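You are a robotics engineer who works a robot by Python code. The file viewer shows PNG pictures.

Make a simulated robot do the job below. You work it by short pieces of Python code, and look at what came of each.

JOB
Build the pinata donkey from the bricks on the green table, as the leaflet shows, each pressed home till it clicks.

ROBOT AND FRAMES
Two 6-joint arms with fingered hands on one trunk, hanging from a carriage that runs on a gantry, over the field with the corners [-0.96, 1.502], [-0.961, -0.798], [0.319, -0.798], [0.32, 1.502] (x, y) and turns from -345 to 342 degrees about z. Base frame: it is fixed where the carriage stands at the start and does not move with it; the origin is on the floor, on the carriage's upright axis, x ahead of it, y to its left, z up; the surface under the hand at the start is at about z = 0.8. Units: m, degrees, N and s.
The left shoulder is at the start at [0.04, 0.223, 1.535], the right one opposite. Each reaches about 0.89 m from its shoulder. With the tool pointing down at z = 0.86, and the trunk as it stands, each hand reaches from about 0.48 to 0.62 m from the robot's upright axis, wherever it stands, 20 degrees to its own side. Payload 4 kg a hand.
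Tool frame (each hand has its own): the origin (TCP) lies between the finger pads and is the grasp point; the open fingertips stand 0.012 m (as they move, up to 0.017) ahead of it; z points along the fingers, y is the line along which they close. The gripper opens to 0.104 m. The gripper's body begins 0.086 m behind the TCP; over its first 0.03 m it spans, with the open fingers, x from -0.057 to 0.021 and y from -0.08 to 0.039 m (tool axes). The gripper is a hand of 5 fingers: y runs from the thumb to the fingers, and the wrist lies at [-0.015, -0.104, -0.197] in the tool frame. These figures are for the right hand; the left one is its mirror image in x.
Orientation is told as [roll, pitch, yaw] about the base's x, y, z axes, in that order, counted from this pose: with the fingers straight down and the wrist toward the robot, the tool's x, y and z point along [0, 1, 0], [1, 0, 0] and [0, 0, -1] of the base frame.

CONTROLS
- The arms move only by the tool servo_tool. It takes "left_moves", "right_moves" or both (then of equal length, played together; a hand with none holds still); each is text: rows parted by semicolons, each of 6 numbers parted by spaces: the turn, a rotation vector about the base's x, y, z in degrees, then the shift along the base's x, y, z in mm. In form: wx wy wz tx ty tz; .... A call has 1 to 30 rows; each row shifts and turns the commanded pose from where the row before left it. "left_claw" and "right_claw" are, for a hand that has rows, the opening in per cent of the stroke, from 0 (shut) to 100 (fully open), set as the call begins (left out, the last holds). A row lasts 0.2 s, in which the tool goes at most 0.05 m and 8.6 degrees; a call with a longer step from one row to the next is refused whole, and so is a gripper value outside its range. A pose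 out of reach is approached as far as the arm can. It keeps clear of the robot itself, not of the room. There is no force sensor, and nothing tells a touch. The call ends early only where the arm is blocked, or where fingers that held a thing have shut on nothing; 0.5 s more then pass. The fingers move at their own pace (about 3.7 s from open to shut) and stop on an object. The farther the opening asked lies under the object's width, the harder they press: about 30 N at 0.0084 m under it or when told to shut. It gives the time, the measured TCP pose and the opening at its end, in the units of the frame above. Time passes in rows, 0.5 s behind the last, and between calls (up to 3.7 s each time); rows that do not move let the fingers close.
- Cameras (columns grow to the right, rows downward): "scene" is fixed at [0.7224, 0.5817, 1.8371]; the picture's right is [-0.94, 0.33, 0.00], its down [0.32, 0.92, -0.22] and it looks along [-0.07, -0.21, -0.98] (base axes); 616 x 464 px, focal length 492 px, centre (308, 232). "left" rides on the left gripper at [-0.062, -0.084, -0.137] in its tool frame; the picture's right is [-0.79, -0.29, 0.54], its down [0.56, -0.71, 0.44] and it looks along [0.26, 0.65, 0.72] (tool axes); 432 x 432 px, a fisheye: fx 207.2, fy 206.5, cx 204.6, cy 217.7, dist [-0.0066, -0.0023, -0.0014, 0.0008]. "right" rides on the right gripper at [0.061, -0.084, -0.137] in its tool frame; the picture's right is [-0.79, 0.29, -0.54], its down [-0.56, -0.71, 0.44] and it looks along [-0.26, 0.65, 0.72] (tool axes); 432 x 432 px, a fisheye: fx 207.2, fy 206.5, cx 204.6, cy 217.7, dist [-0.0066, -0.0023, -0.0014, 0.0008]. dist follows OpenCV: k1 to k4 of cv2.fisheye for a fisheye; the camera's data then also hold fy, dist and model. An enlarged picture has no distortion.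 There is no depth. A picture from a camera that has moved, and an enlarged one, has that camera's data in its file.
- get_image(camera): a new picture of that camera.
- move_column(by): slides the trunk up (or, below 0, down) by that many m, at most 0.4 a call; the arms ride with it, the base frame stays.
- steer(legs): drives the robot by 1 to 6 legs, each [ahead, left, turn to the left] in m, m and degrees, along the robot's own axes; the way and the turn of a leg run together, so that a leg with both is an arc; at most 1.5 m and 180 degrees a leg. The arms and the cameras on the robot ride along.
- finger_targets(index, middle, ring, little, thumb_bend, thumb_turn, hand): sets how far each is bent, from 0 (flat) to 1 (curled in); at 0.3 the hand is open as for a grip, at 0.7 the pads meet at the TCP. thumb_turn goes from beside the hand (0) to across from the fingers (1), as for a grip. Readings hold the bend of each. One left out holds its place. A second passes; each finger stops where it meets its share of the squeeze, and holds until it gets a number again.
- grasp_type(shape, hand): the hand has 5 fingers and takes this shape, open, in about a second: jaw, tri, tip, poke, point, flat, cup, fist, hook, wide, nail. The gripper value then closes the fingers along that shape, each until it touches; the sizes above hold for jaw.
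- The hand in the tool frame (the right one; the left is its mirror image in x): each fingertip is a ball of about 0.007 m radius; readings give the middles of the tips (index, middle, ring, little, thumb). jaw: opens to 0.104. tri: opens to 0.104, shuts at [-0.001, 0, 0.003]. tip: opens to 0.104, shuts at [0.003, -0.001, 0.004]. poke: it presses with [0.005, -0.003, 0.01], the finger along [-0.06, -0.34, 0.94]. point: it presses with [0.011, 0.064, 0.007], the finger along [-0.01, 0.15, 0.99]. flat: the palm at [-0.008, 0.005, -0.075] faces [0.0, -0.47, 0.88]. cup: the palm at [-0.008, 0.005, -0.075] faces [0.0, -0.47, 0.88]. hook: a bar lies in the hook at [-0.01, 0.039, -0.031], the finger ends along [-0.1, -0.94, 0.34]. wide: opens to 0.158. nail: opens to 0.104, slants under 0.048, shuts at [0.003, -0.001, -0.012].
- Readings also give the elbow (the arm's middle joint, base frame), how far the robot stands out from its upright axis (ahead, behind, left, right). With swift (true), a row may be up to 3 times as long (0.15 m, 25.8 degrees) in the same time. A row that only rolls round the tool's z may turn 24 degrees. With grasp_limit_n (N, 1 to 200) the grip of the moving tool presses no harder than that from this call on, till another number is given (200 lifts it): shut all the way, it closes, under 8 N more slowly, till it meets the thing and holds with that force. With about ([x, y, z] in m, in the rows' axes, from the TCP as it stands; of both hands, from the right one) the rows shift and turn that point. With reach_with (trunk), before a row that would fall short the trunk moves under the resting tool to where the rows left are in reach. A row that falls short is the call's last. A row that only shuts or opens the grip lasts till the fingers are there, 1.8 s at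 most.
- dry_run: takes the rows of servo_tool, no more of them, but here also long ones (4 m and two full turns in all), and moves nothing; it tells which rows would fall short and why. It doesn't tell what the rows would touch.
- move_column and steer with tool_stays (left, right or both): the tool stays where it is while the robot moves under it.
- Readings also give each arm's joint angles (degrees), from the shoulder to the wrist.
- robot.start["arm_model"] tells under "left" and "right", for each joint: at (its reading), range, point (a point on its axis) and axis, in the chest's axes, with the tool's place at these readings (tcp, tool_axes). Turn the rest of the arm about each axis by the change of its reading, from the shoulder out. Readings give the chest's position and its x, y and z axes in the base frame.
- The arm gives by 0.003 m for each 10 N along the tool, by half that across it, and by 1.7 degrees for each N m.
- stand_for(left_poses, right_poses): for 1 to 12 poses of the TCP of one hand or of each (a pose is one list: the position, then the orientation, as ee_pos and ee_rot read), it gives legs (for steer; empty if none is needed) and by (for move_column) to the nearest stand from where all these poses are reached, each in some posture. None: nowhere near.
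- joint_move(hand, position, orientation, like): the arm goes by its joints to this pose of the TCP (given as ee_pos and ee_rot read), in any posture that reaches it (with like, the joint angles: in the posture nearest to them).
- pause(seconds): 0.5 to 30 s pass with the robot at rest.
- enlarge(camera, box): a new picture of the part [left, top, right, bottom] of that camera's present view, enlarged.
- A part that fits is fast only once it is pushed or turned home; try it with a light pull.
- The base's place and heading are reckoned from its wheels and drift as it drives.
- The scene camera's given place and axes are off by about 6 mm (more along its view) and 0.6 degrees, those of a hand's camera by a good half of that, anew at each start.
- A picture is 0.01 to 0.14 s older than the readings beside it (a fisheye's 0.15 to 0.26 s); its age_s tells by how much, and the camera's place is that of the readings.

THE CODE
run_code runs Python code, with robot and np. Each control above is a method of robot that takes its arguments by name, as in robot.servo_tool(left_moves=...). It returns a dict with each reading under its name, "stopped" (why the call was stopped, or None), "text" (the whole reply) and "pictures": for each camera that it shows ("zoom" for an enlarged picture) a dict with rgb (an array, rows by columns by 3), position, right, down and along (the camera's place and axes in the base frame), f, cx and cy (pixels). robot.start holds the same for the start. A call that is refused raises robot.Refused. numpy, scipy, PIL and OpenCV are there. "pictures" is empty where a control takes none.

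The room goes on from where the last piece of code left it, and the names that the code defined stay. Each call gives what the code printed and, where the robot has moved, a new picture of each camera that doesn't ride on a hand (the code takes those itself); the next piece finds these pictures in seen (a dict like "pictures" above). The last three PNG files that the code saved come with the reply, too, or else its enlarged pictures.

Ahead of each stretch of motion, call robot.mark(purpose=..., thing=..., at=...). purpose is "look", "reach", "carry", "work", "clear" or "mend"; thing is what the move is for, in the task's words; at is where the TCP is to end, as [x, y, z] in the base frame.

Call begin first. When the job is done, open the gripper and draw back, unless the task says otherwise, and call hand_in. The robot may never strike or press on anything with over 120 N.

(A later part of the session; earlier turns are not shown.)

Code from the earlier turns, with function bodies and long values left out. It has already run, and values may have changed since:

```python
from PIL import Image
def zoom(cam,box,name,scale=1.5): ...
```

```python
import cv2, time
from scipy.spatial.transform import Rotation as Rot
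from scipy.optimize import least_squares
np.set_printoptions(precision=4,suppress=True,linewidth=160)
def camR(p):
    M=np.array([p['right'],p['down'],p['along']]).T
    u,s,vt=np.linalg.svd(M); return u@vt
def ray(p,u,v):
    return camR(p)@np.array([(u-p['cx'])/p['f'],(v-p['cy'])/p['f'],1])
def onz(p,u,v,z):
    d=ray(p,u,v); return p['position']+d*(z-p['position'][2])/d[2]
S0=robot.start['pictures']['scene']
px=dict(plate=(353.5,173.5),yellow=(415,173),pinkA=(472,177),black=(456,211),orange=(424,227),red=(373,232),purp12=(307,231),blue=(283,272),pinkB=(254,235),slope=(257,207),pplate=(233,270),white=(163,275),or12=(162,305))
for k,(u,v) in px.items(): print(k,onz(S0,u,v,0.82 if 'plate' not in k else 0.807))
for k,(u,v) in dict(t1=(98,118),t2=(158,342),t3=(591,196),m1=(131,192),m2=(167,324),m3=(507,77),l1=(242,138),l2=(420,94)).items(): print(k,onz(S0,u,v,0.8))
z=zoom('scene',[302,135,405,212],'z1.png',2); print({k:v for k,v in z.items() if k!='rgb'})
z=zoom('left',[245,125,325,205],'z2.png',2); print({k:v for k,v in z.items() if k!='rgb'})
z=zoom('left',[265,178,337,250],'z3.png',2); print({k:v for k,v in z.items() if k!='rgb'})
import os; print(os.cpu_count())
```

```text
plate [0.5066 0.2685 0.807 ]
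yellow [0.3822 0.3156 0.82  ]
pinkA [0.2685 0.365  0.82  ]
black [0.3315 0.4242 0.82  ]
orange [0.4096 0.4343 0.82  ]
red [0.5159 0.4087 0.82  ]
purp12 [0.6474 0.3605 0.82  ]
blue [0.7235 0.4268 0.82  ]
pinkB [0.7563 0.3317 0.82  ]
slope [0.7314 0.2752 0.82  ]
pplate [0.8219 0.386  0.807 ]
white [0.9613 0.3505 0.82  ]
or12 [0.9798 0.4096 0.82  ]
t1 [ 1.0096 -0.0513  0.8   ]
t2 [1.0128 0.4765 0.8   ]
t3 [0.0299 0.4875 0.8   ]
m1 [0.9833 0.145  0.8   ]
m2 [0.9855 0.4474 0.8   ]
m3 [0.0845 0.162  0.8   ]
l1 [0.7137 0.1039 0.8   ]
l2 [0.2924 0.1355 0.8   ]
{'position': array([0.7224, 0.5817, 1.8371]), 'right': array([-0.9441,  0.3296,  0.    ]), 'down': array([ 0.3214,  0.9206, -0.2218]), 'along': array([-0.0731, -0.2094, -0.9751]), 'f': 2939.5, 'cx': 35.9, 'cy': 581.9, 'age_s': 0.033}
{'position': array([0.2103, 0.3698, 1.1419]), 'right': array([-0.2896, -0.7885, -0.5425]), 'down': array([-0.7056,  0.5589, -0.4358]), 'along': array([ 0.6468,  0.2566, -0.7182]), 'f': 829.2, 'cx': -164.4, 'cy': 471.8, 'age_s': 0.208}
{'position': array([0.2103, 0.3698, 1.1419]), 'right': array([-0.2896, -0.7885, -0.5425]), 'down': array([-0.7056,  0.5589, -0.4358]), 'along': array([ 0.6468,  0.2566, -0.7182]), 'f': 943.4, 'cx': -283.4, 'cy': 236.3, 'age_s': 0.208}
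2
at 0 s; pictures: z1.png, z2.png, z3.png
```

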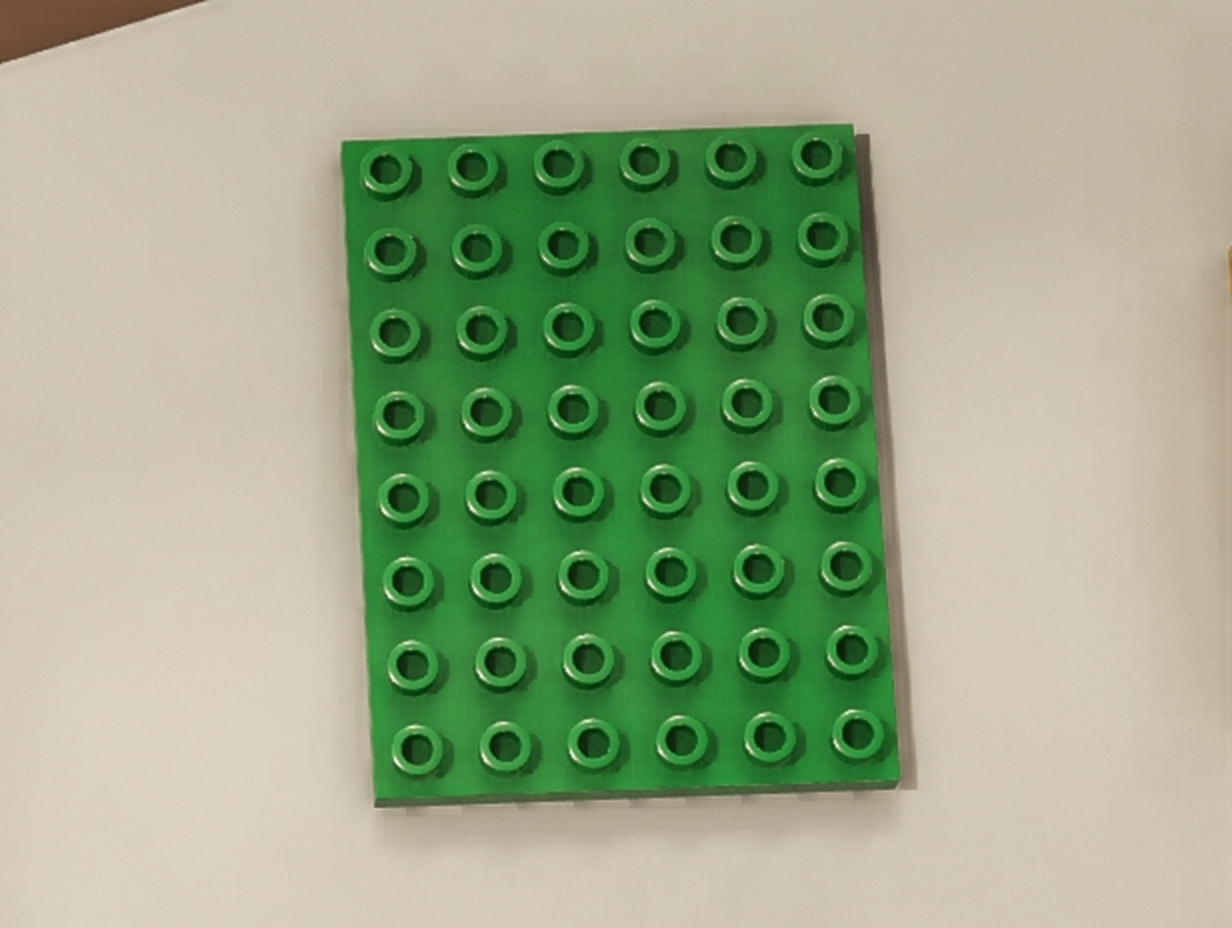

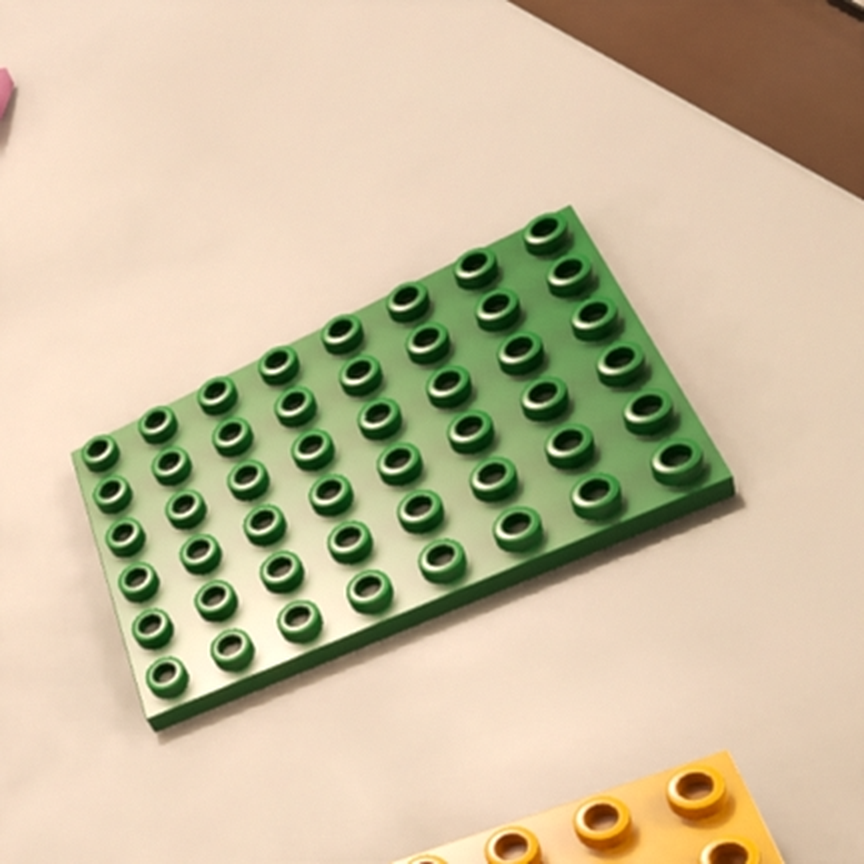

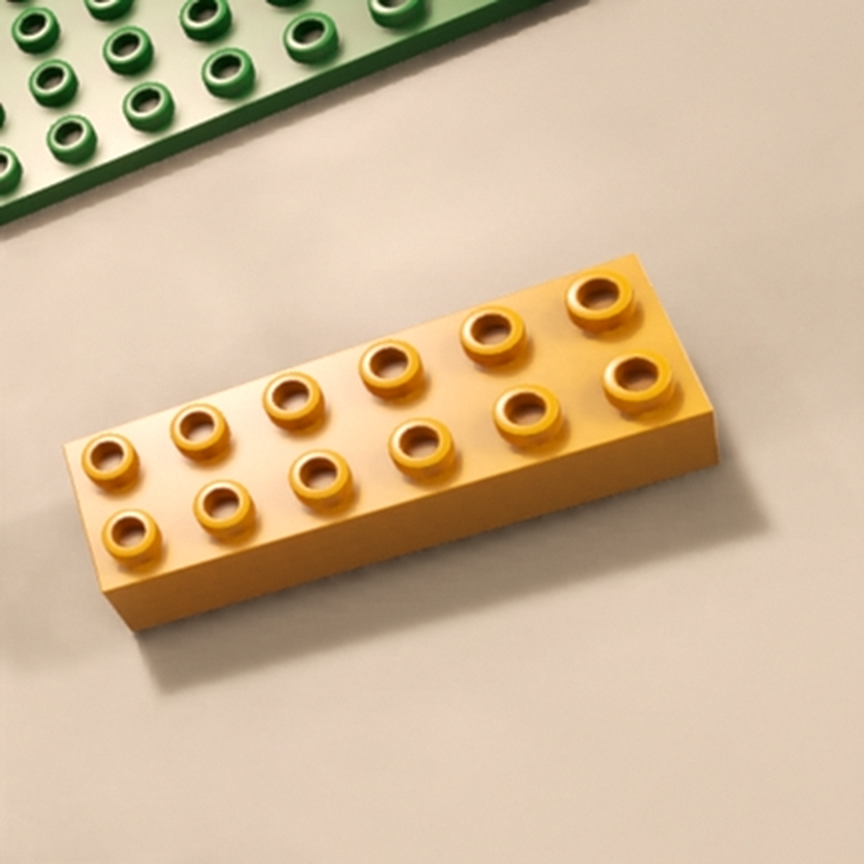

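```python
src=r'''
import numpy as np, cv2
from PIL import Image
from scipy.spatial.transform import Rotation as Rot
from scipy.optimize import least_squares
from scipy.ndimage import map_coordinates, gaussian_filter1d
DIM=dict(p=0.016,g=0.0002,H=0.0192,Hp=0.0064,ro=0.0047,ri=0.0030,hs=0.0045,lip=0.006)
def rv(v): return Rot.from_rotvec(np.asarray(v,float)).as_matrix()
def Rz(d): return rv([0,0,np.radians(d)])
R0=np.array([[0,1,0],[1,0,0],[0,0,-1.]]).T
def rpy2R(r): return Rot.from_euler('xyz',r,degrees=True).as_matrix()@R0
def R2rpy(R): return Rot.from_matrix(R@R0.T).as_euler('xyz',degrees=True)
def eul(R): return Rot.from_matrix(R).as_euler('xyz',degrees=True)
def camR(p):
    M=np.array([p['right'],p['down'],p['along']]).T
    u,s,vt=np.linalg.svd(M); return u@vt
CAL={'scene':np.zeros(6),'left':np.zeros(6),'right':np.zeros(6)}
def campose(v,cal=None,extra=None):
    c=(cal or CAL)[v['cam']]
    R=v['Rn']@rv(c[:3]); t=v['position']+v['Rn']@c[3:]
    e=v.get('extra') if extra is None else extra
    if e is not None: R=rv(e[:3])@R; t=t+e[3:]
    return R,t
def proj(v,P,cp=None):
    R,t=cp or campose(v)
    Q=(np.atleast_2d(P)-t)@R
    if 'dist' in v:
        r=np.hypot(Q[:,0],Q[:,1]); th=np.arctan2(r,Q[:,2]); k=v['dist']
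        td=th*(1+k[0]*th**2+k[1]*th**4+k[2]*th**6+k[3]*th**8)
        return np.c_[v['f']*td*Q[:,0]/r+v['cx'],v['fy']*td*Q[:,1]/r+v['cy']]
    return np.c_[v['f']*Q[:,0]/Q[:,2]+v['cx'],v['f']*Q[:,1]/Q[:,2]+v['cy']]
def vray(v,u,w):
    R,t=campose(v); d=R@np.array([(u-v['cx'])/v['f'],(w-v['cy'])/v['f'],1]); return t,d/np.linalg.norm(d)
def vonz(v,u,w,z):
    t,d=vray(v,u,w); return t+d*(z-t[2])/d[2]
class Brick:
    def __init__(s,name,nx,ny,kind='brick',t=(0,0,0),yaw=0):
        s.name=name;s.nx=nx;s.ny=ny;s.kind=kind;s.t=np.array(t,float);s.R=Rz(yaw)
    def copy(s):
        b=Brick(s.name,s.nx,s.ny,s.kind,s.t.copy()); b.R=s.R.copy(); return b
    def size(s,D=None):
        D=D or DIM
        return (s.nx*D['p']-D['g'])/2,(s.ny*D['p']-D['g'])/2,(D['Hp'] if s.kind=='plate' else D['H'])
    def studs(s,D=None):
        D=D or DIM
        return np.array([[(i-(s.nx-1)/2)*D['p'],(j-(s.ny-1)/2)*D['p']] for i in range(s.nx if s.kind!='slope' else 1) for j in range(s.ny)])
    def prof(s,D=None):
        D=D or DIM
        a,b,h=s.size(D)
        if s.kind=='slope': return np.array([(-a,0),(a,0),(a,D['lip']),(0,h),(-a,h)]),b
        return np.array([(-a,0),(a,0),(a,h),(-a,h)]),b
    def edges(s,D=None):
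        pr,b=s.prof(D); n=len(pr); E=[]
        N=[]
        for i in range(n):
            d=pr[(i+1)%n]-pr[i]; q=np.array([d[1],0,-d[0]]); N.append(q/np.linalg.norm(q))
        for i in range(n):
            p,q=pr[i],pr[(i+1)%n]
            for sg in (-1,1): E.append((np.array([p[0],sg*b,p[1]]),np.array([q[0],sg*b,q[1]]),N[i],np.array([0,sg,0.])))
            E.append((np.array([p[0],-b,p[1]]),np.array([p[0],b,p[1]]),N[i],N[i-1]))
        return E
    def planes(s):
        pr,b=s.prof(); n=len(pr); L=[(np.array([0,1.,0]),b),(np.array([0,-1.,0]),b)]
        for i in range(n):
            d=pr[(i+1)%n]-pr[i]; q=np.array([d[1],0,-d[0]]); q/=np.linalg.norm(q); L.append((q,q[0]*pr[i][0]+q[2]*pr[i][1]))
        return L
    def corners(s):
        a,b,h=s.size(); return np.array([[x*a,y*b,z] for x in(-1,1) for y in(-1,1) for z in (0,h+DIM['hs'])])@s.R.T+s.t
    def occl(s,P,C,eps=0.0003,pad=0.0):
        p=(P-s.t)@s.R; c=(C-s.t)@s.R; d=c-p; L=np.linalg.norm(d,axis=1); d=d/L[:,None]
        lo=np.full(len(p),0.0); hi=L.copy()
        for n,o in s.planes():
            den=d@n; num=(o-eps+pad)-p@n; den=np.where(abs(den)<1e-9,1e-9,den); tt=num/den
            hi=np.where(den>0,np.minimum(hi,tt),hi); lo=np.where(den<0,np.maximum(lo,tt),lo)
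        oc=hi>lo
        h=s.size()[2]; dz=np.where(abs(d[:,2])<1e-9,1e-9,d[:,2])
        t1=(h-p[:,2])/dz; t2=(h+DIM['hs']-0.0001+pad-p[:,2])/dz
        lo=np.maximum(np.minimum(t1,t2),0); hi=np.maximum(t1,t2); dd=np.maximum((d[:,:2]**2).sum(1),1e-12)
        for st in s.studs():
            tt=np.clip(((st-p[:,:2])*d[:,:2]).sum(1)/dd,lo,hi)
            oc|=(hi>lo)&(np.linalg.norm(p[:,:2]+tt[:,None]*d[:,:2]-st,axis=1)<DIM['ro']+0.0004)
        return oc
    def local(s,ids,D=None):
        D=D or DIM
        E=s.edges(D); st=s.studs(D); h=s.size(D)[2]
        A=np.array([e[0] for e in E]);B=np.array([e[1] for e in E])
        k=ids[:,0].astype(int); i=ids[:,1].astype(int); u=ids[:,2]
        P=np.zeros((len(ids),3));T=np.zeros((len(ids),3)); m=k==0
        P[m]=A[i[m]]+(B-A)[i[m]]*u[m,None]; T[m]=(B-A)[i[m]]
        m=k>0; r=np.where(k[m]==1,D['ri'],D['ro'])
        P[m]=np.c_[st[i[m]]+r[:,None]*np.c_[np.cos(u[m]),np.sin(u[m])],np.where(k[m]==3,h,h+D['hs'])]; T[m]=np.c_[-np.sin(u[m]),np.cos(u[m]),0*r]
        return P,T/np.linalg.norm(T,axis=1)[:,None]
    def samples(s,C,step=0.0012,studs=True):
        c=(C-s.t)@s.R; ids=[]
        for i,(A,B,n1,n2) in enumerate(s.edges()):
            d=c-(A+B)/2; d/=np.linalg.norm(d); a,b=d@n1,d@n2
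            if max(a,b)<0.06: continue
            L=np.linalg.norm(B-A); n=max(2,int(L/step))
            for u in np.linspace(0.001/L,1-0.001/L,n): ids.append((0,i,u))
        if studs:
            for i,st in enumerate(s.studs()):
                a0=np.arctan2(c[1]-st[1],c[0]-st[0])
                for a in np.arange(12)*np.pi/6:
                    ids.append((1,i,a0+a))
                    if np.cos(a)<0.1: ids.append((2,i,a0+a))
                    if np.cos(a)>0.1: ids.append((3,i,a0+a))
        return np.array(ids)
def vis(v,b,others=(),studs=True,step=0.0012):
    cp=campose(v); ids=b.samples(cp[1],step,studs); Pl,Tl=b.local(ids); P=Pl@b.R.T+b.t; T=Tl@b.R.T
    Pq=P.copy(); m=ids[:,0]==3
    Pq[m]+=np.c_[np.cos(ids[m,2]),np.sin(ids[m,2]),0*ids[m,2]]@b.R.T*0.0006
    ok=~b.occl(Pq,cp[1])
    for o in others:
        if o.name!=b.name: ok&=~o.occl(P,cp[1])
    uv=proj(v,P,cp); H,W=v['rgb'].shape[:2]
    ok&=(uv[:,0]>4)&(uv[:,0]<W-5)&(uv[:,1]>4)&(uv[:,1]<H-5)
    if v.get('mask') is not None:
        q=np.clip(uv.astype(int),0,[W-1,H-1]); ok&=~v['mask'][q[:,1],q[:,0]]
    t=proj(v,P+T*1e-4,cp)-uv; t/=np.linalg.norm(t,axis=1)[:,None]
    return ids[ok],uv[ok],t[ok]
def prep(v):
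    if 'lab' not in v: v['lab']=cv2.GaussianBlur(np.sqrt(v['rgb'].astype(np.float32)+12)*22,(0,0),0.7)
    return v['lab']
def measure(v,b,L=6,others=(),studs=True,thr=2.0):
    ids,uv,t=vis(v,b,others,studs)
    if len(ids)==0: return None
    n=np.c_[-t[:,1],t[:,0]]; im=prep(v); s=np.arange(-L-1.5,L+1.51,0.5); pr=0
    for o in (-1.5,0,1.5):
        oo=np.where(ids[:,0]==0,o,o*0.4)[:,None,None]
        X=(uv[:,None,:]+s[None,:,None]*n[:,None,:]+oo*t[:,None,:]-0.5).astype(np.float32)
        pr=pr+cv2.remap(im,X[...,0],X[...,1],cv2.INTER_LINEAR,borderMode=cv2.BORDER_REPLICATE)/3
    g=np.linalg.norm(pr[:,2:]-pr[:,:-2],axis=2); s=s[1:-1]
    pk=(g[:,1:-1]>=g[:,2:])&(g[:,1:-1]>=g[:,:-2])
    sc=np.where(pk,np.minimum(g[:,1:-1],25)**0.8*np.exp(-0.5*(s[1:-1]/(0.6*L))**2),0); j=sc.argmax(1)+1; r=np.arange(len(j))
    a,bb,c=g[r,j-1],g[r,j],g[r,j+1]; off=s[j]+0.5*np.clip(0.5*(a-c)/np.minimum(a-2*bb+c,-1e-6),-1,1)
    ok=(sc.max(1)>0)&(bb>thr)
    w=np.minimum(bb/10,1)*np.where(ids[:,0]==0,1,0.5)
    return dict(v=v,b=b,ids=ids[ok],uv=(uv+off[:,None]*n)[ok],n=n[ok],w=w[ok],P=b.local(ids[ok])[0],tot=len(ids))
def resid(m,R,t,cp=None,D=None):
    P=m['P'] if D is None else m['b'].local(m['ids'],D)[0]
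    return ((proj(m['v'],P@R.T+t,cp)-m['uv'])*m['n']).sum(1)
def score(v,b,others=()):
    ids,uv,t=vis(v,b,others); return ids,uv,t
def coarse(v,b,others=(),rad=30,yaws=(0,),plane=None):
    # 2D template shift search on oriented gradients; moves the brick in its horizontal plane
    im=cv2.GaussianBlur(prep(v),(0,0),1.2); gx=cv2.Sobel(im,cv2.CV_32F,1,0)/8; gy=cv2.Sobel(im,cv2.CV_32F,0,1)/8
    best=(-1,); Rb=b.R.copy(); H,W=im.shape[:2]; st=max(1,rad//20)
    sh=np.array([(x,y) for x in range(-rad,rad+1,st) for y in range(-rad,rad+1,st)])
    for y in yaws:
        b.R=Rz(y)@Rb; ids,uv,t=vis(v,b,others,step=0.002)
        if len(ids)>500: k=np.random.RandomState(0).choice(len(ids),500,replace=False); ids,uv,t=ids[k],uv[k],t[k]
        q=(uv[None]+sh[:,None]).astype(int); x=np.clip(q[...,0],0,W-1); yy=np.clip(q[...,1],0,H-1)
        GX=gx[yy,x];GY=gy[yy,x]
        g=np.linalg.norm(-GX*t[None,:,1,None]+GY*t[None,:,0,None],axis=2); g2=np.linalg.norm(GX*t[None,:,0,None]+GY*t[None,:,1,None],axis=2)
        sc=(np.minimum(g,6)-0.7*np.minimum(g2,6)).mean(1); j=sc.argmax()
        if sc[j]>best[0]: best=(sc[j],y,sh[j])
    b.R=Rz(best[1])@Rb; top=b.t+b.R[:,2]*b.size()[2]; c=proj(v,top)[0]+best[2]
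    b.t=b.t+vonz(v,c[0],c[1],top[2])-top
    return best
def fit(views,b,others=(),dof=(2,3,4),Ls=(8,5,3,2),studs=True,prior=None,group=()):
    # dof: indices of [rx,ry,rz,tx,ty,tz]; group: bricks rigidly joined to b
    dof=list(dof); G=[b]+[g for g in group if g is not b]; tot=np.zeros(6)
    for L in Ls:
        ms=[measure(v,g,L,list(others)+G,studs) for v in views for g in G]; ms=[m for m in ms if m is not None and len(m['w'])]
        cps=[campose(m['v']) for m in ms]; c=b.t.copy()
        def f(x):
            d=np.zeros(6); d[dof]=x; Q=rv(d[:3])
            r=[resid(m,Q@m['b'].R,Q@(m['b'].t-c)+c+d[3:],cp)*m['w']*m['v'].get('wt',1) for m,cp in zip(ms,cps)]
            if prior is not None: r.append(np.repeat(((d+tot)/np.array(prior))[dof]/5,25))
            return np.concatenate(r)
        s=least_squares(f,np.zeros(len(dof)),loss='cauchy',f_scale=max(0.4,L/6),x_scale=np.array([.01,.01,.01,.0003,.0003,.0003])[dof])
        d=np.zeros(6); d[dof]=s.x; tot+=d; Q=rv(d[:3])
        for g in G: g.R=Q@g.R; g.t=Q@(g.t-c)+c+d[3:]
    out=[]
    for v in views:
        r=[resid(m,m['b'].R,m['b'].t) for m in ms if m['v'] is v]
        if r: r=np.concatenate(r); out.append((v['cam'],len(r),round(float(np.median(abs(r))),2)))
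    return out
def overlay(v,bs,others=(),sc=2,col=(0,255,255),studs=True):
    im=cv2.resize(v['rgb'],None,fx=sc,fy=sc,interpolation=cv2.INTER_CUBIC)
    for b in bs:
        ids,uv,t=vis(v,b,list(others)+list(bs),studs)
        for p in uv: cv2.circle(im,(int(round((p[0]*sc-.5)*8)),int(round((p[1]*sc-.5)*8))),8,col,-1,cv2.LINE_AA,3)
    return im
def save(name,ims,cols=None):
    if not isinstance(ims,(list,tuple)): ims=[ims]
    cols=cols or len(ims); h=max(i.shape[0] for i in ims); w=max(i.shape[1] for i in ims); rows=(len(ims)+cols-1)//cols
    if rows==1:
        out=np.concatenate([np.pad(i,((0,h-i.shape[0]),(0,0),(0,0))) for i in ims],1)
    else:
        out=np.zeros((rows*h,cols*w,3),np.uint8)
        for k,i in enumerate(ims): out[k//cols*h:k//cols*h+i.shape[0],k%cols*w:k%cols*w+i.shape[1]]=i
    Image.fromarray(out).save(name)
def show(b): return '%s t=%s rpy=%s'%(b.name,np.round(b.t*1000,2),np.round(eul(b.R),2))
'''
open('lib.py','w').write(src); exec(src)
def mkview(r,key,cam):
    v=dict(r['pictures'][key]); v['cam']=cam; v['Rn']=camR(v); v['rd']={k:x for k,x in r.items() if k not in('pictures','text')}; return v
def full(cam): return mkview(robot.get_image(camera=cam),cam,cam)
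def zbox(cam,box): return mkview(robot.enlarge(camera=cam,box=[int(x) for x in box]),'zoom',cam)
def zat(cam,P,fv=None,margin=1.25,minw=None):
    fv=fv or (FS if cam=='scene' else full(cam)); uv=proj(fv,P); c=(uv.min(0)+uv.max(0))/2; e=(uv.max(0)-uv.min(0))*margin
    H,W=fv['rgb'].shape[:2]; w=max(e[0],e[1]*W/H,minw or W/6); w=min(int(np.ceil(w)),W); h=min(int(w*H/W),H)
    l=int(np.clip(c[0]-w/2,0,W-w)); t=int(np.clip(c[1]-h/2,0,H-h))
    return zbox(cam,[l,t,l+w,t+h])
FS=full('scene'); FL=full('left'); FR=full('right')
print(FS['rd'])
spec=dict(plate=(8,6,'plate',72),yellow=(6,2,'brick',71),pinkA=(2,2,'brick',80),black=(2,2,'brick',84),orange=(2,2,'brick',92),red=(2,2,'brick',51),purp12=(1,2,'brick',-5),blue=(4,2,'brick',78),pinkB=(2,2,'brick',69),slope=(2,2,'slope',-46),pplate=(2,2,'plate',95),white=(3,2,'brick',-11),or12=(1,2,'brick',33))
B={}
for k,(nx,ny,kind,yaw) in spec.items():
    b=Brick(k,nx,ny,kind,yaw=yaw); h=b.size()[2]; b.t=vonz(FS,*px[k],0.8+h)-[0,0,h]; B[k]=b
VS={}
for k,b in B.items():
    VS[k]=zat('scene',b.corners())
    if k=='pinkA': continue
    print(coarse(VS[k],b,rad=14,yaws=range(-6,7,2)),fit([VS[k]],b,dof=(2,3,4,5) if k=='plate' else (2,3,4)),show(b))
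save('o1.png',overlay(VS['plate'],[B['plate']]))
save('o2.png',[overlay(VS[k],[B[k]])[214:714,416:816] for k in B if k!='plate'],4)
```

```text
{'stopped': None, 'taken': ''}
(np.float64(3.459783423386101), 0, array([ 0, -4])) [('scene', 1716, 0.3)] plate t=[506.14 267.58 801.92] rpy=[ 0.    0.   72.92]
(np.float64(4.017182330244292), 0, array([0, 1])) [('scene', 650, 0.47)] yellow t=[381.96 315.48 800.  ] rpy=[ 0.   0.  71.8]
(np.float64(4.158511073718067), 2, array([ 1, -2])) [('scene', 299, 0.44)] black t=[330.74 423.73 800.  ] rpy=[ 0.    0.   85.82]
(np.float64(4.256253301205973), 0, array([0, 1])) [('scene', 298, 0.35)] orange t=[409.21 434.58 800.  ] rpy=[ 0.    0.   92.09]
(np.float64(4.189499739441463), -2, array([ 1, -1])) [('scene', 258, 0.29)] red t=[515.01 408.68 800.  ] rpy=[ 0.    0.   49.56]
(np.float64(4.2008196899107855), 0, array([-2,  0])) [('scene', 171, 0.27)] purp12 t=[647.87 360.09 800.  ] rpy=[ 0.    0.   -4.91]
(np.float64(3.9703229582334294), 0, array([-5,  3])) [('scene', 408, 0.34)] blue t=[725.06 427.36 800.  ] rpy=[ 0.    0.   78.48]
(np.float64(4.421838396318755), 0, array([-5,  0])) [('scene', 300, 0.22)] pinkB t=[758.   330.99 800.  ] rpy=[ 0.    0.   68.79]
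(np.float64(4.0021336257399085), 0, array([-14,  -6])) [('scene', 274, 0.22)] slope t=[735.91 270.92 800.  ] rpy=[  0.    0.  -45.1]
(np.float64(3.8638365472686775), 0, array([0, 2])) [('scene', 230, 0.44)] pplate t=[822.07 386.33 800.  ] rpy=[ 0.    0.   96.26]
(np.float64(3.777677890562976), 0, array([3, 6])) [('scene', 380, 0.19)] white t=[960.72 352.71 800.  ] rpy=[  0.     0.   -10.38]
(np.float64(4.298284468520862), 2, array([-1,  3])) [('scene', 213, 0.44)] or12 t=[980.82 409.83 800.  ] rpy=[ 0.    0.   35.55]
at 0 s; pictures: o1.png, o2.png
```

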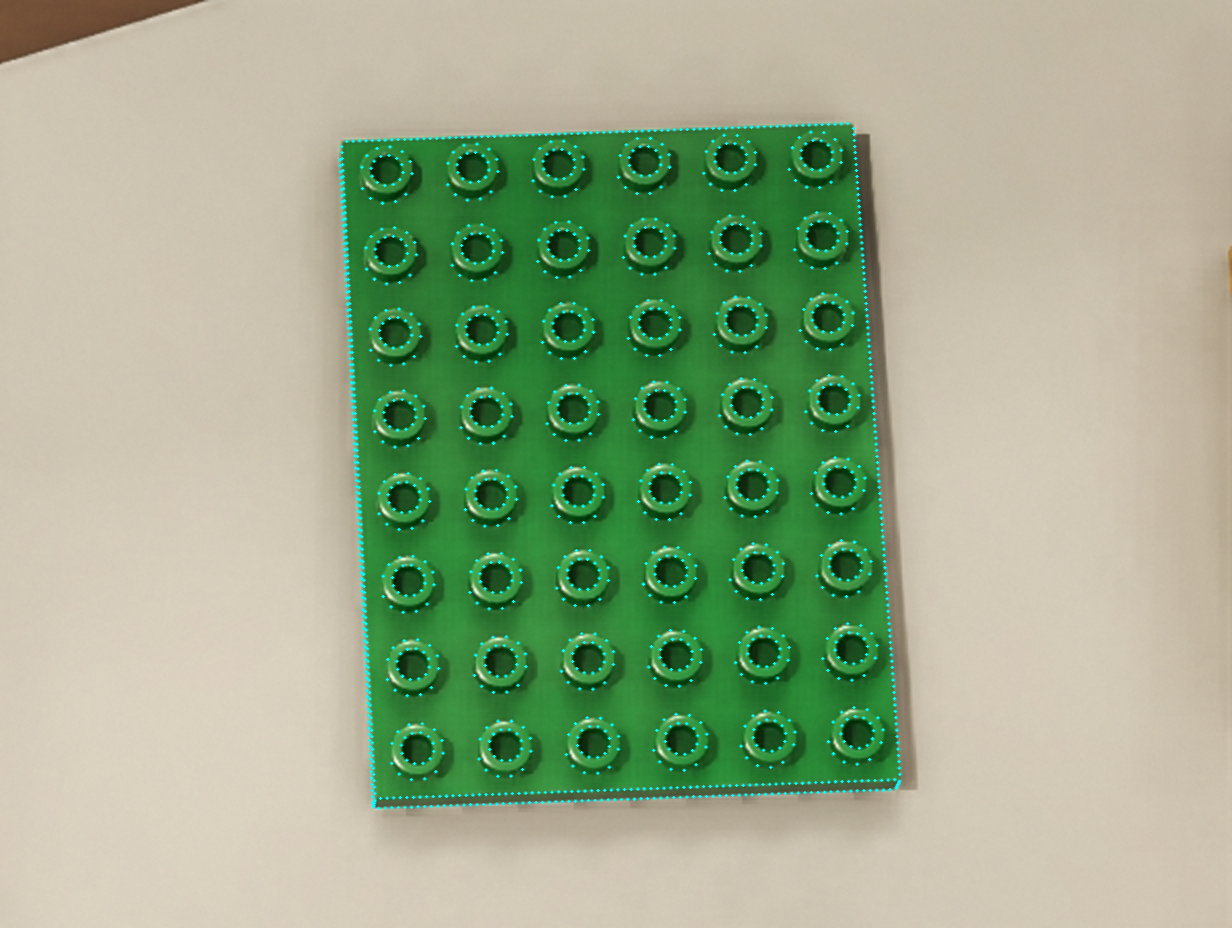

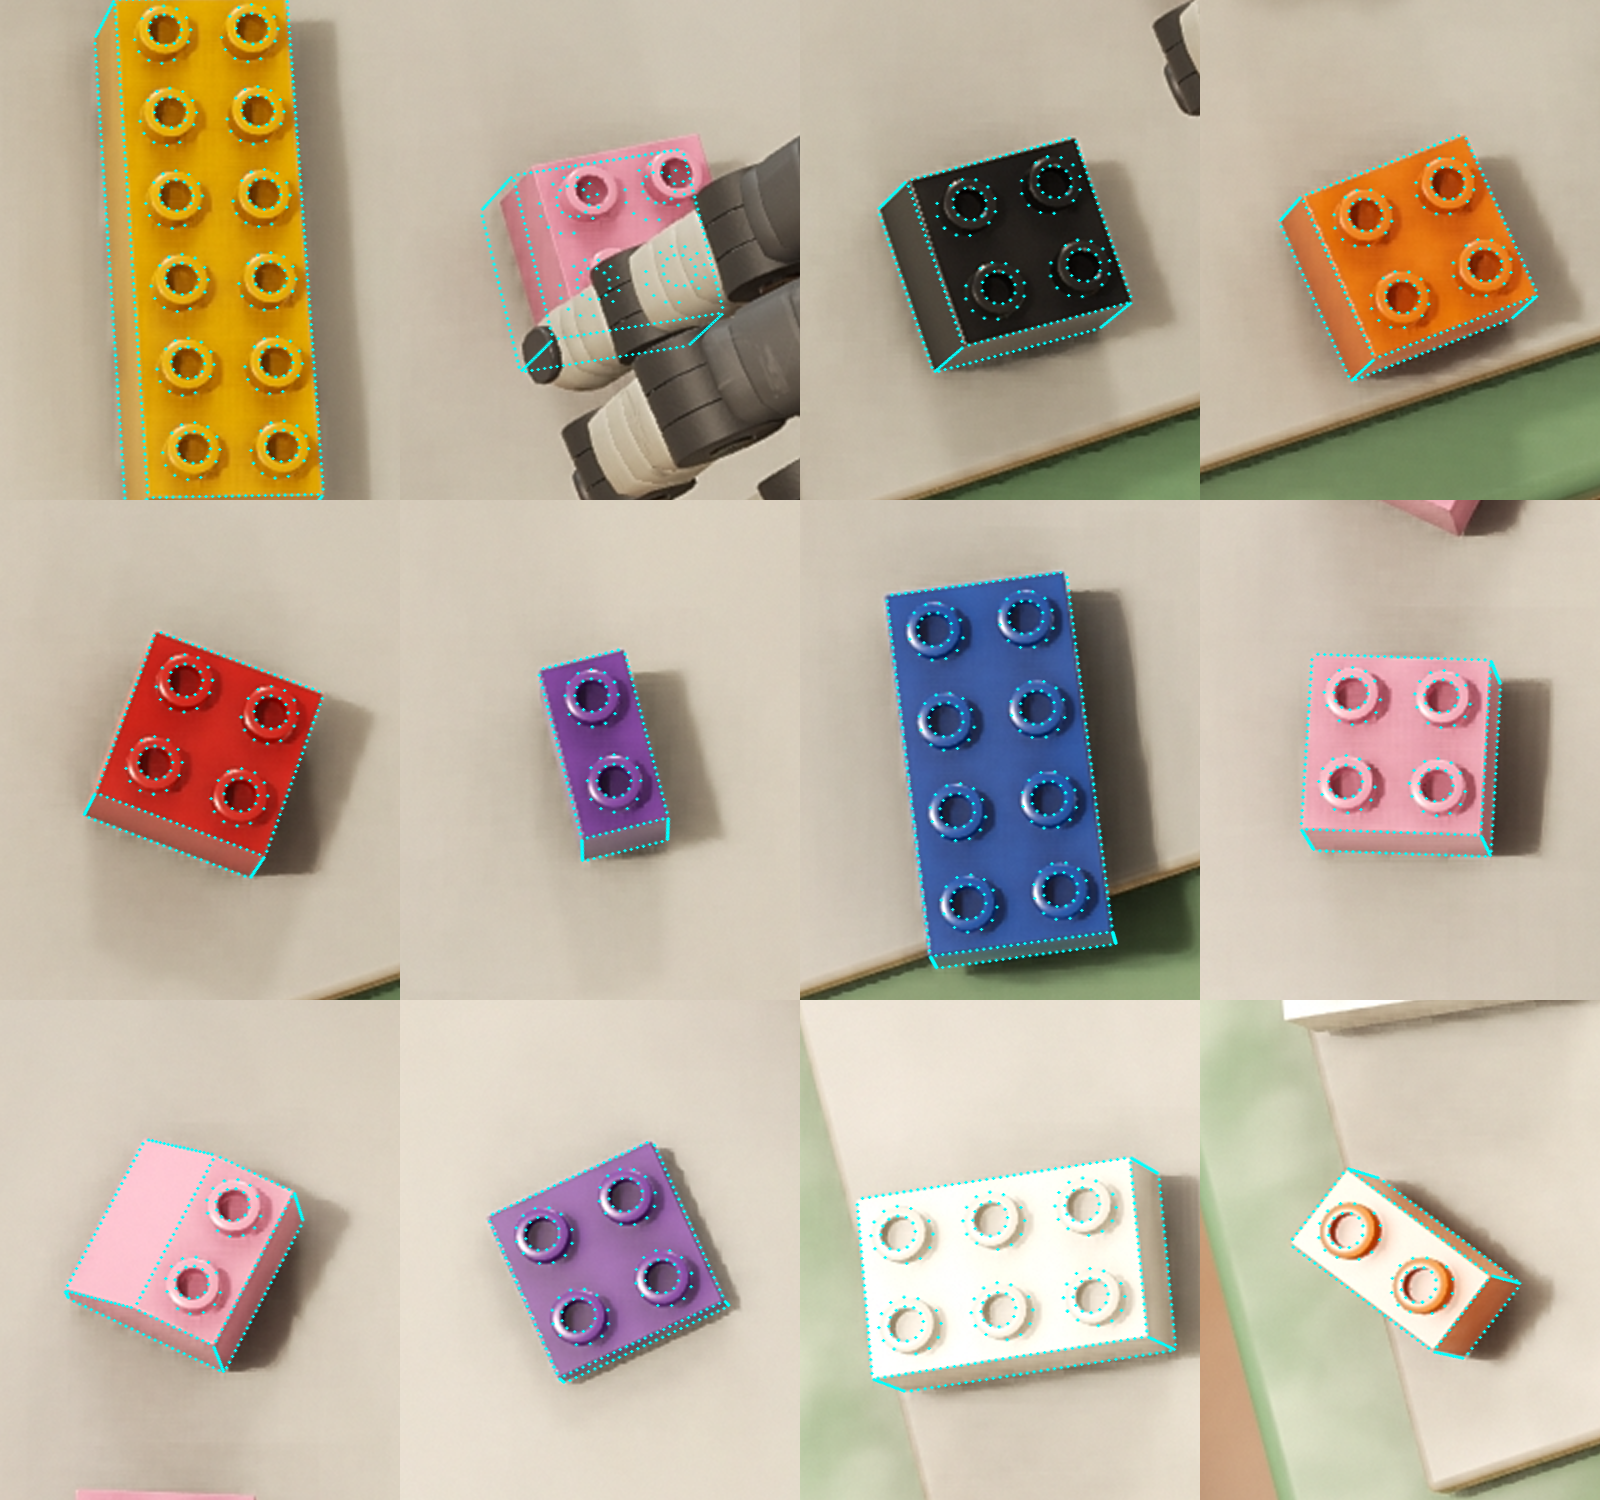

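```python
OBS=[]  # (measurement, brickname)
def obs(v,k,b=None,rad=30,dof=(2,3,4,5),others=(),yaws=(-2,0,2)):
    b=(b or B[k]).copy(); c=coarse(v,b,others,rad=rad,yaws=yaws); o=fit([v],b,others,dof=dof,Ls=(5,3,2),prior=[.01,.01,.1,.05,.05,.003])
    return measure(v,b,2,others),c,o
ims=[]
for cam,fv,names in (('left',FL,list(B)),('right',FR,['purp12','blue','pinkB','slope','pplate','white','or12','plate'])):
    for k in names:
        v=zat(cam,B[k].corners(),fv)
        m,c,o=obs(v,k,yaws=range(-6,7,2) if k=='pinkA' else (0,)); print(k,c,o,show(m['b'])); OBS.append((m,k))
        ims.append(overlay(v,[m['b']],sc=1))
save('o1.png',ims[:13],5); save('o2.png',ims[13:],4)
```

```text
plate (np.float64(2.8996905667932205), 0, array([-15,   8])) [('left', 1560, 0.43)] plate t=[502.68 277.05 808.98] rpy=[ 0.    0.   73.76]
yellow (np.float64(3.586241276512177), 0, array([-20,  10])) [('left', 598, 0.32)] yellow t=[379.28 323.36 806.55] rpy=[ 0.    0.   72.69]
pinkA (np.float64(3.7553660053268016), 2, array([ 1, 27])) [('left', 257, 0.18)] pinkA t=[259.56 370.07 805.78] rpy=[ 0.    0.   83.03]
black (np.float64(3.975887407931403), 0, array([-19,  22])) [('left', 299, 0.27)] black t=[326.42 431.53 804.75] rpy=[ 0.    0.   86.39]
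orange (np.float64(4.117425999492674), 0, array([-25,  18])) [('left', 293, 0.22)] orange t=[405.45 443.53 805.15] rpy=[ 0.    0.   92.63]
red (np.float64(3.9665871813913482), 0, array([-28,  13])) [('left', 286, 0.22)] red t=[514.35 419.2  804.15] rpy=[ 0.    0.   50.46]
purp12 (np.float64(3.725985255496772), 0, array([-26,  10])) [('left', 165, 0.15)] purp12 t=[649.09 372.02 804.85] rpy=[ 0.    0.   -3.97]
blue (np.float64(3.305495178050981), 0, array([-25,   9])) [('left', 435, 0.15)] blue t=[722.58 440.31 807.4 ] rpy=[ 0.    0.   79.51]
pinkB (np.float64(3.4120079595577955), 0, array([-23,   7])) [('left', 273, 0.26)] pinkB t=[759.22 344.31 806.37] rpy=[ 0.    0.   69.51]
slope (np.float64(3.798991364723062), 0, array([-23,   5])) [('left', 208, 0.28)] slope t=[742.84 282.71 803.68] rpy=[  0.     0.   -44.08]
pplate (np.float64(2.979217598605101), 0, array([-25,   8])) [('left', 211, 0.28)] pplate t=[825.92 401.   805.17] rpy=[ 0.    0.   97.03]
white (np.float64(2.9072724730467576), 0, array([-22,   6])) [('left', 345, 0.36)] white t=[949.23 369.32 813.27] rpy=[ 0.    0.   -9.61]
or12 (np.float64(3.1477017629379183), 0, array([-21,   8])) [('left', 192, 0.33)] or12 t=[983.03 426.61 806.67] rpy=[ 0.    0.   35.92]
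purp12 (np.float64(3.5217648599242883), 0, array([-30,  -7])) [('right', 207, 0.19)] purp12 t=[643.34 370.56 801.28] rpy=[ 0.    0.   -4.32]
blue (np.float64(2.986307047260498), 0, array([-16,  -6])) [('right', 462, 0.17)] blue t=[720.19 437.12 802.3 ] rpy=[ 0.    0.   79.04]
pinkB (np.float64(3.6995899029433077), 0, array([-25, -13])) [('right', 288, 0.16)] pinkB t=[753.94 340.97 802.45] rpy=[ 0.    0.   69.03]
slope (np.float64(3.9339991699843115), 0, array([-29, -14])) [('right', 268, 0.33)] slope t=[731.26 279.84 804.32] rpy=[  0.     0.   -44.27]
pplate (np.float64(3.43286154530758), 0, array([-21, -12])) [('right', 245, 0.17)] pplate t=[819.22 397.76 800.84] rpy=[ 0.    0.   96.58]
white (np.float64(3.320588606074601), 0, array([-19, -14])) [('right', 347, 0.22)] white t=[956.82 363.84 802.11] rpy=[  0.    0.  -10.3]
or12 (np.float64(3.2599398860355575), 0, array([-18, -13])) [('right', 166, 0.11)] or12 t=[975.7  420.66 802.31] rpy=[ 0.    0.   35.44]
plate (np.float64(2.4554150312682737), 0, array([-15,   2])) [('right', 1345, 0.57)] plate t=[500.08 273.93 801.44] rpy=[ 0.   0.  73.3]
at 0 s; pictures: o2.png
```

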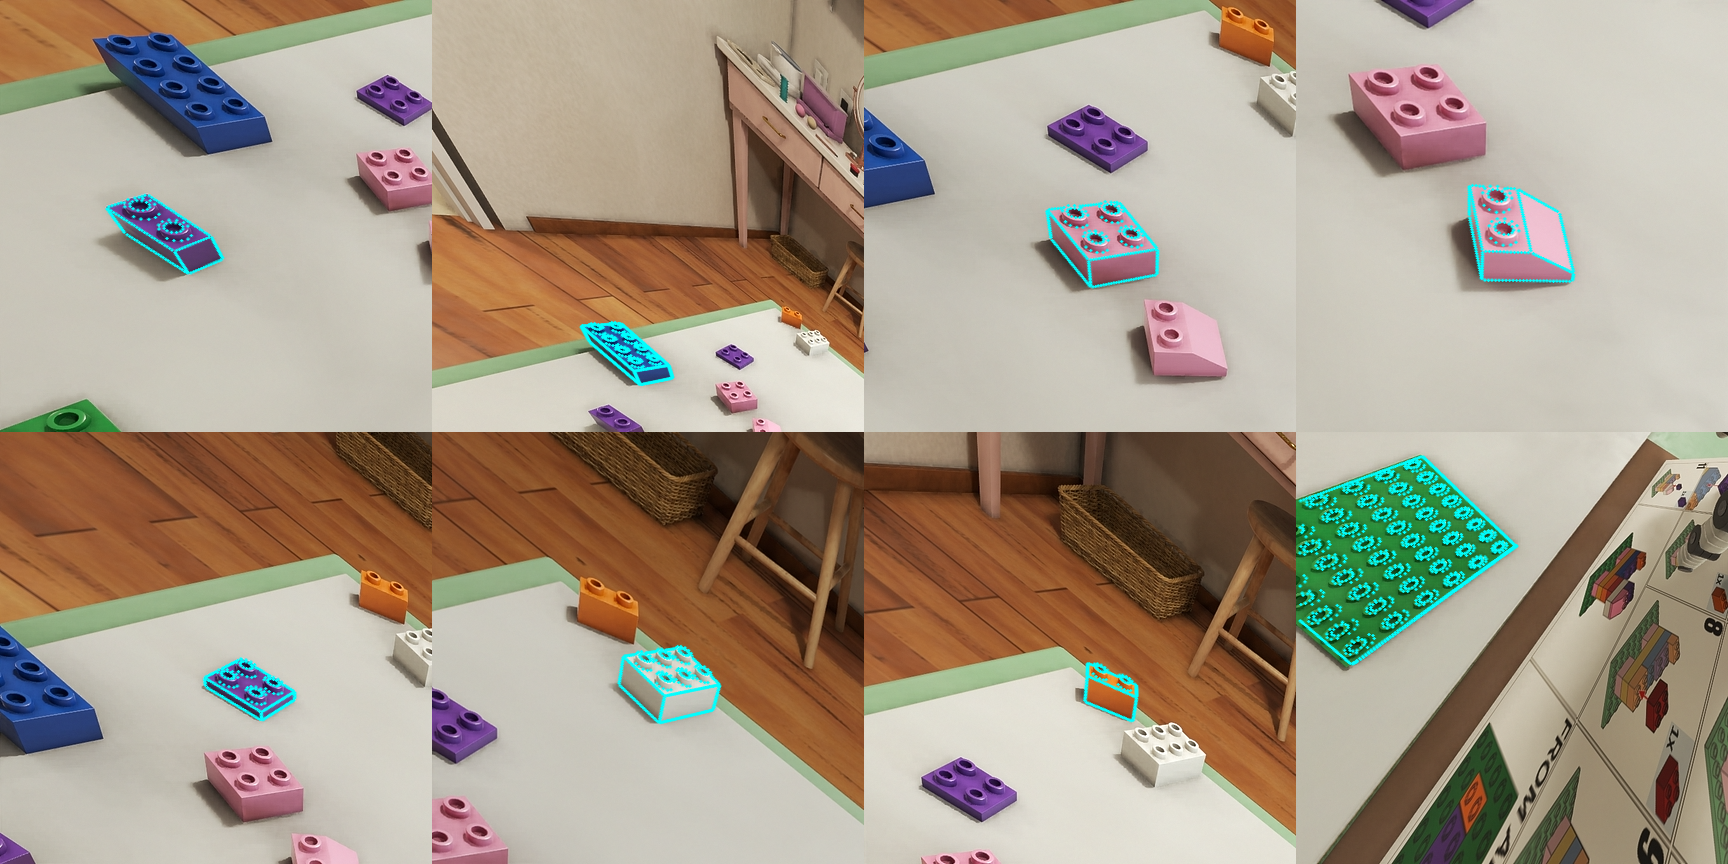

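```python
for k in B:
    if k!='pinkA': OBS.append((measure(VS[k],B[k].copy(),2),k))
B['pinkA'].t=np.array([0.2596,0.370,0.8]); B['pinkA'].R=Rz(83)
TZ=0.804
src2=r'''
from scipy.sparse import lil_matrix
def stkey(v): return (v['cam'],)+tuple(np.round(v['position'],4))
def bundle(OBS,dims=(),sig_st=(0.0012,0.0006),verbose=True):
    global TZ
    names=sorted({k for m,k in OBS}); sts=sorted({stkey(m['v']) for m,k in OBS if m['v']['cam']!='scene'})
    x0=np.r_[CAL['scene'],CAL['left'],CAL['right'],TZ,np.concatenate([[*B[k].t[:2],np.radians(eul(B[k].R)[2])] for k in names]),np.zeros(6*len(sts)),[DIM[d] for d in dims]]
    o1=19;o2=o1+3*len(names);o3=o2+6*len(sts)
    sig=np.r_[[.0105]*3,.006,.006,.009,([.006]*3+[.0035,.0035,.005])*2]
    def fm(x,m,k):
        cal=dict(scene=x[:6],left=x[6:12],right=x[12:18]); v=m['v']
        e=None if v['cam']=='scene' else x[o2+6*sts.index(stkey(v)):][:6]
        q=x[o1+3*names.index(k):][:3]; D=dict(DIM,**dict(zip(dims,x[o3:]))) if dims else None
        return resid(m,rv([0,0,q[2]]),np.array([q[0],q[1],x[18]]),campose(v,cal,e),D)
    def idx(m,k):
        v=m['v']; c=['scene','left','right'].index(v['cam']); I=list(range(6*c,6*c+6))+[18]+list(range(o1+3*names.index(k),o1+3*names.index(k)+3))+list(range(o3,len(x0)))
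        if c: j=o2+6*sts.index(stkey(v)); I+=list(range(j,j+6))
        return I
    x=x0.copy(); pw=np.zeros(len(x)); pw[:18]=1/sig**2; pw[o2:o3]=np.tile([1/sig_st[0]**2]*3+[1/sig_st[1]**2]*3,len(sts))
    for it in range(8):
        A=np.diag(pw+1e-3); g=pw*x
        for m,k in OBS:
            r=fm(x,m,k); I=idx(m,k); J=np.zeros((len(r),len(I)))
            for j,i in enumerate(I):
                y=x.copy(); y[i]+=1e-6; J[:,j]=(fm(y,m,k)-r)/1e-6
            c=max(0.6,1.5*np.median(abs(r)))
            w=m['w']**2/(1+(r/c)**2)/0.4**2*min(1/8,40/len(r))
            A[np.ix_(I,I)]+=J.T@(J*w[:,None]); g[I]+=J.T@(w*r)
        x=x-np.linalg.solve(A,g)
    sd=np.sqrt(np.diag(np.linalg.inv(A)))
    for i,c in enumerate(['scene','left','right']):
        CAL[c]=x[6*i:6*i+6].copy(); print(c,np.round(np.degrees(CAL[c][:3]),2),np.round(CAL[c][3:]*1000,1),'+-',np.round(np.degrees(sd[6*i:6*i+3]),2),np.round(sd[6*i+3:6*i+6]*1000,1))
    TZ=x[18]; print('TZ',TZ,sd[18])
    for i,k in enumerate(names):
        q=x[o1+3*i:][:3]; B[k].t=np.array([q[0],q[1],TZ]); B[k].R=rv([0,0,q[2]])
        if verbose: print(show(B[k]),np.round(sd[o1+3*i:][:2]*1000,1))
    for d,val in zip(dims,x[o3:]): DIM[d]=val
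    for m,k in OBS:
        if m['v']['cam']!='scene': m['v']['extra']=x[o2+6*sts.index(stkey(m['v'])):][:6].copy()
    for i,s in enumerate(sts):
        e=x[o2+6*i:][:6]; print(s[0],np.array(s[1:]),np.round(np.degrees(e[:3]),2),np.round(e[3:]*1000,1))
    print([(m['v']['cam'][0],k,round(float(np.median(abs(fm(x,m,k)))),2)) for m,k in OBS])
'''
exec(src2)
bundle(OBS,verbose=False)
for it in range(2):
    OBS=[(measure(m['v'],B[k].copy(),2.5),k) for m,k in OBS]
    bundle(OBS,dims=('g','H','Hp','ro','ri','hs','lip'),verbose=it==1); print({k:round(v*1000,2) for k,v in DIM.items()})
```

```text
scene [-0.2   0.34 -0.53] [ 0.5  2.8 -9.7] +- [0.06 0.06 0.21] [3.  2.7 2.8]
left [-0.11  0.09  0.43] [ 1.6 -0.1 -0.1] +- [0.13 0.11 0.16] [2.5 2.4 3.1]
right [ 0.28 -0.04  0.18] [-0.3  0.   0.7] +- [0.13 0.12 0.16] [2.4 2.5 3.1]
TZ 0.8046886009871442 0.002867692067179521
left [0.2103 0.3698 1.1419] [ 0.01  0.01 -0.01] [-0. -0. -0.]
right [0.5324 0.1458 1.1189] [ 0.01 -0.01  0.  ] [ 0.  0. -0.]
[('l', 'plate', 0.47), ('l', 'yellow', 0.27), ('l', 'pinkA', 0.24), ('l', 'black', 0.21), ('l', 'orange', 0.25), ('l', 'red', 0.35), ('l', 'purp12', 0.23), ('l', 'blue', 0.19), ('l', 'pinkB', 0.25), ('l', 'slope', 0.35), ('l', 'pplate', 0.32), ('l', 'white', 0.5), ('l', 'or12', 0.33), ('r', 'purp12', 0.28), ('r', 'blue', 0.18), ('r', 'pinkB', 0.22), ('r', 'slope', 0.37), ('r', 'pplate', 0.24), ('r', 'white', 0.28), ('r', 'or12', 0.16), ('r', 'plate', 0.74), ('s', 'plate', 0.62), ('s', 'yellow', 0.43), ('s', 'black', 0.37), ('s', 'orange', 0.36), ('s', 'red', 0.24), ('s', 'purp12', 0.38), ('s', 'blue', 0.43), ('s', 'pinkB', 0.26), ('s', 'slope', 0.26), ('s', 'pplate', 0.39), ('s', 'white', 0.19), ('s', 'or12', 0.45)]
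scene [-0.04  0.34 -0.47] [ 2.3  3.4 -3.7] +- [0.06 0.06 0.21] [3.  2.7 2.9]
left [-0.1   0.11  0.47] [ 1.4 -1.8  0. ] +- [0.13 0.11 0.16] [2.5 2.4 3.1]
right [ 0.29 -0.03  0.16] [-0.9  0.1 -0.6] +- [0.13 0.12 0.16] [2.4 2.5 3.1]
TZ 0.808062674229467 0.002875626789845038
left [0.2103 0.3698 1.1419] [ 0.01  0.01 -0.01] [ 0.  -0.1  0. ]
right [0.5324 0.1458 1.1189] [ 0.01 -0.01  0.  ] [-0.  0. -0.]
[('l', 'plate', 0.28), ('l', 'yellow', 0.18), ('l', 'pinkA', 0.34), ('l', 'black', 0.21), ('l', 'orange', 0.17), ('l', 'red', 0.2), ('l', 'purp12', 0.2), ('l', 'blue', 0.18), ('l', 'pinkB', 0.28), ('l', 'slope', 0.25), ('l', 'pplate', 0.32), ('l', 'white', 0.53), ('l', 'or12', 0.36), ('r', 'purp12', 0.18), ('r', 'blue', 0.15), ('r', 'pinkB', 0.14), ('r', 'slope', 0.24), ('r', 'pplate', 0.11), ('r', 'white', 0.23), ('r', 'or12', 0.15), ('r', 'plate', 0.18), ('s', 'plate', 0.19), ('s', 'yellow', 0.25), ('s', 'black', 0.19), ('s', 'orange', 0.23), ('s', 'red', 0.14), ('s', 'purp12', 0.25), ('s', 'blue', 0.35), ('s', 'pinkB', 0.24), ('s', 'slope', 0.15), ('s', 'pplate', 0.41), ('s', 'white', 0.16), ('s', 'or12', 0.23)]
{'p': 16.0, 'g': np.float64(0.58), 'H': np.float64(18.97), 'Hp': np.float64(6.16), 'ro': np.float64(4.63), 'ri': np.float64(2.85), 'hs': np.float64(4.32), 'lip': np.float64(7.0)}
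scene [-0.03  0.35 -0.48] [ 2.2  3.4 -3.5] +- [0.06 0.06 0.21] [3.  2.7 2.9]
left [-0.1   0.11  0.47] [ 1.4 -1.9 -0. ] +- [0.13 0.11 0.16] [2.5 2.4 3.1]
right [ 0.29 -0.04  0.17] [-0.9  0.2 -0.7] +- [0.13 0.12 0.16] [2.4 2.5 3.1]
TZ 0.8082526152464302 0.0028752243946650272
black t=[324.88 429.45 808.25] rpy=[ 0.    0.   86.01] [2.7 2.4]
blue t=[718.11 435.99 808.25] rpy=[ 0.    0.   78.94] [2.7 2.6]
or12 t=[971.84 420.59 808.25] rpy=[ 0.    0.   35.78] [2.7 3.1]
orange t=[403.21 440.89 808.25] rpy=[ 0.    0.   92.29] [2.7 2.4]
pinkA t=[258.55 369.07 808.25] rpy=[ 0.    0.   82.51] [2.7 2.4]
pinkB t=[751.39 340.63 808.25] rpy=[ 0.    0.   69.13] [2.7 2.6]
plate t=[500.77 274.83 808.25] rpy=[ 0.    0.   73.36] [2.7 2.4]
pplate t=[814.98 396.08 808.25] rpy=[ 0.    0.   96.67] [2.7 2.8]
purp12 t=[641.63 368.65 808.25] rpy=[ 0.    0.   -4.49] [2.7 2.5]
red t=[509.22 415.88 808.25] rpy=[ 0.    0.   50.05] [2.7 2.4]
slope t=[729.88 280.89 808.25] rpy=[  0.     0.   -44.55] [2.7 2.6]
white t=[952.46 363.88 808.25] rpy=[  0.     0.   -10.03] [2.7 3. ]
yellow t=[377.09 322.01 808.25] rpy=[ 0.    0.   72.24] [2.7 2.4]
left [0.2103 0.3698 1.1419] [ 0.01  0.01 -0.01] [ 0.  -0.1  0. ]
right [0.5324 0.1458 1.1189] [ 0.01 -0.01  0.  ] [-0.  0. -0.]
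[('l', 'plate', 0.27), ('l', 'yellow', 0.17), ('l', 'pinkA', 0.35), ('l', 'black', 0.21), ('l', 'orange', 0.17), ('l', 'red', 0.2), ('l', 'purp12', 0.21), ('l', 'blue', 0.19), ('l', 'pinkB', 0.27), ('l', 'slope', 0.23), ('l', 'pplate', 0.31), ('l', 'white', 0.54), ('l', 'or12', 0.39), ('r', 'purp12', 0.17), ('r', 'blue', 0.15), ('r', 'pinkB', 0.13), ('r', 'slope', 0.23), ('r', 'pplate', 0.1), ('r', 'white', 0.24), ('r', 'or12', 0.14), ('r', 'plate', 0.17), ('s', 'plate', 0.17), ('s', 'yellow', 0.26), ('s', 'black', 0.18), ('s', 'orange', 0.23), ('s', 'red', 0.15), ('s', 'purp12', 0.24), ('s', 'blue', 0.37), ('s', 'pinkB', 0.23), ('s', 'slope', 0.15), ('s', 'pplate', 0.4), ('s', 'white', 0.15), ('s', 'or12', 0.25)]
{'p': 16.0, 'g': np.float64(0.6), 'H': np.float64(18.97), 'Hp': np.float64(6.15), 'ro': np.float64(4.63), 'ri': np.float64(2.85), 'hs': np.float64(4.31), 'lip': np.float64(7.01)}
at 0 s; pictures: none, as the robot has not moved
```

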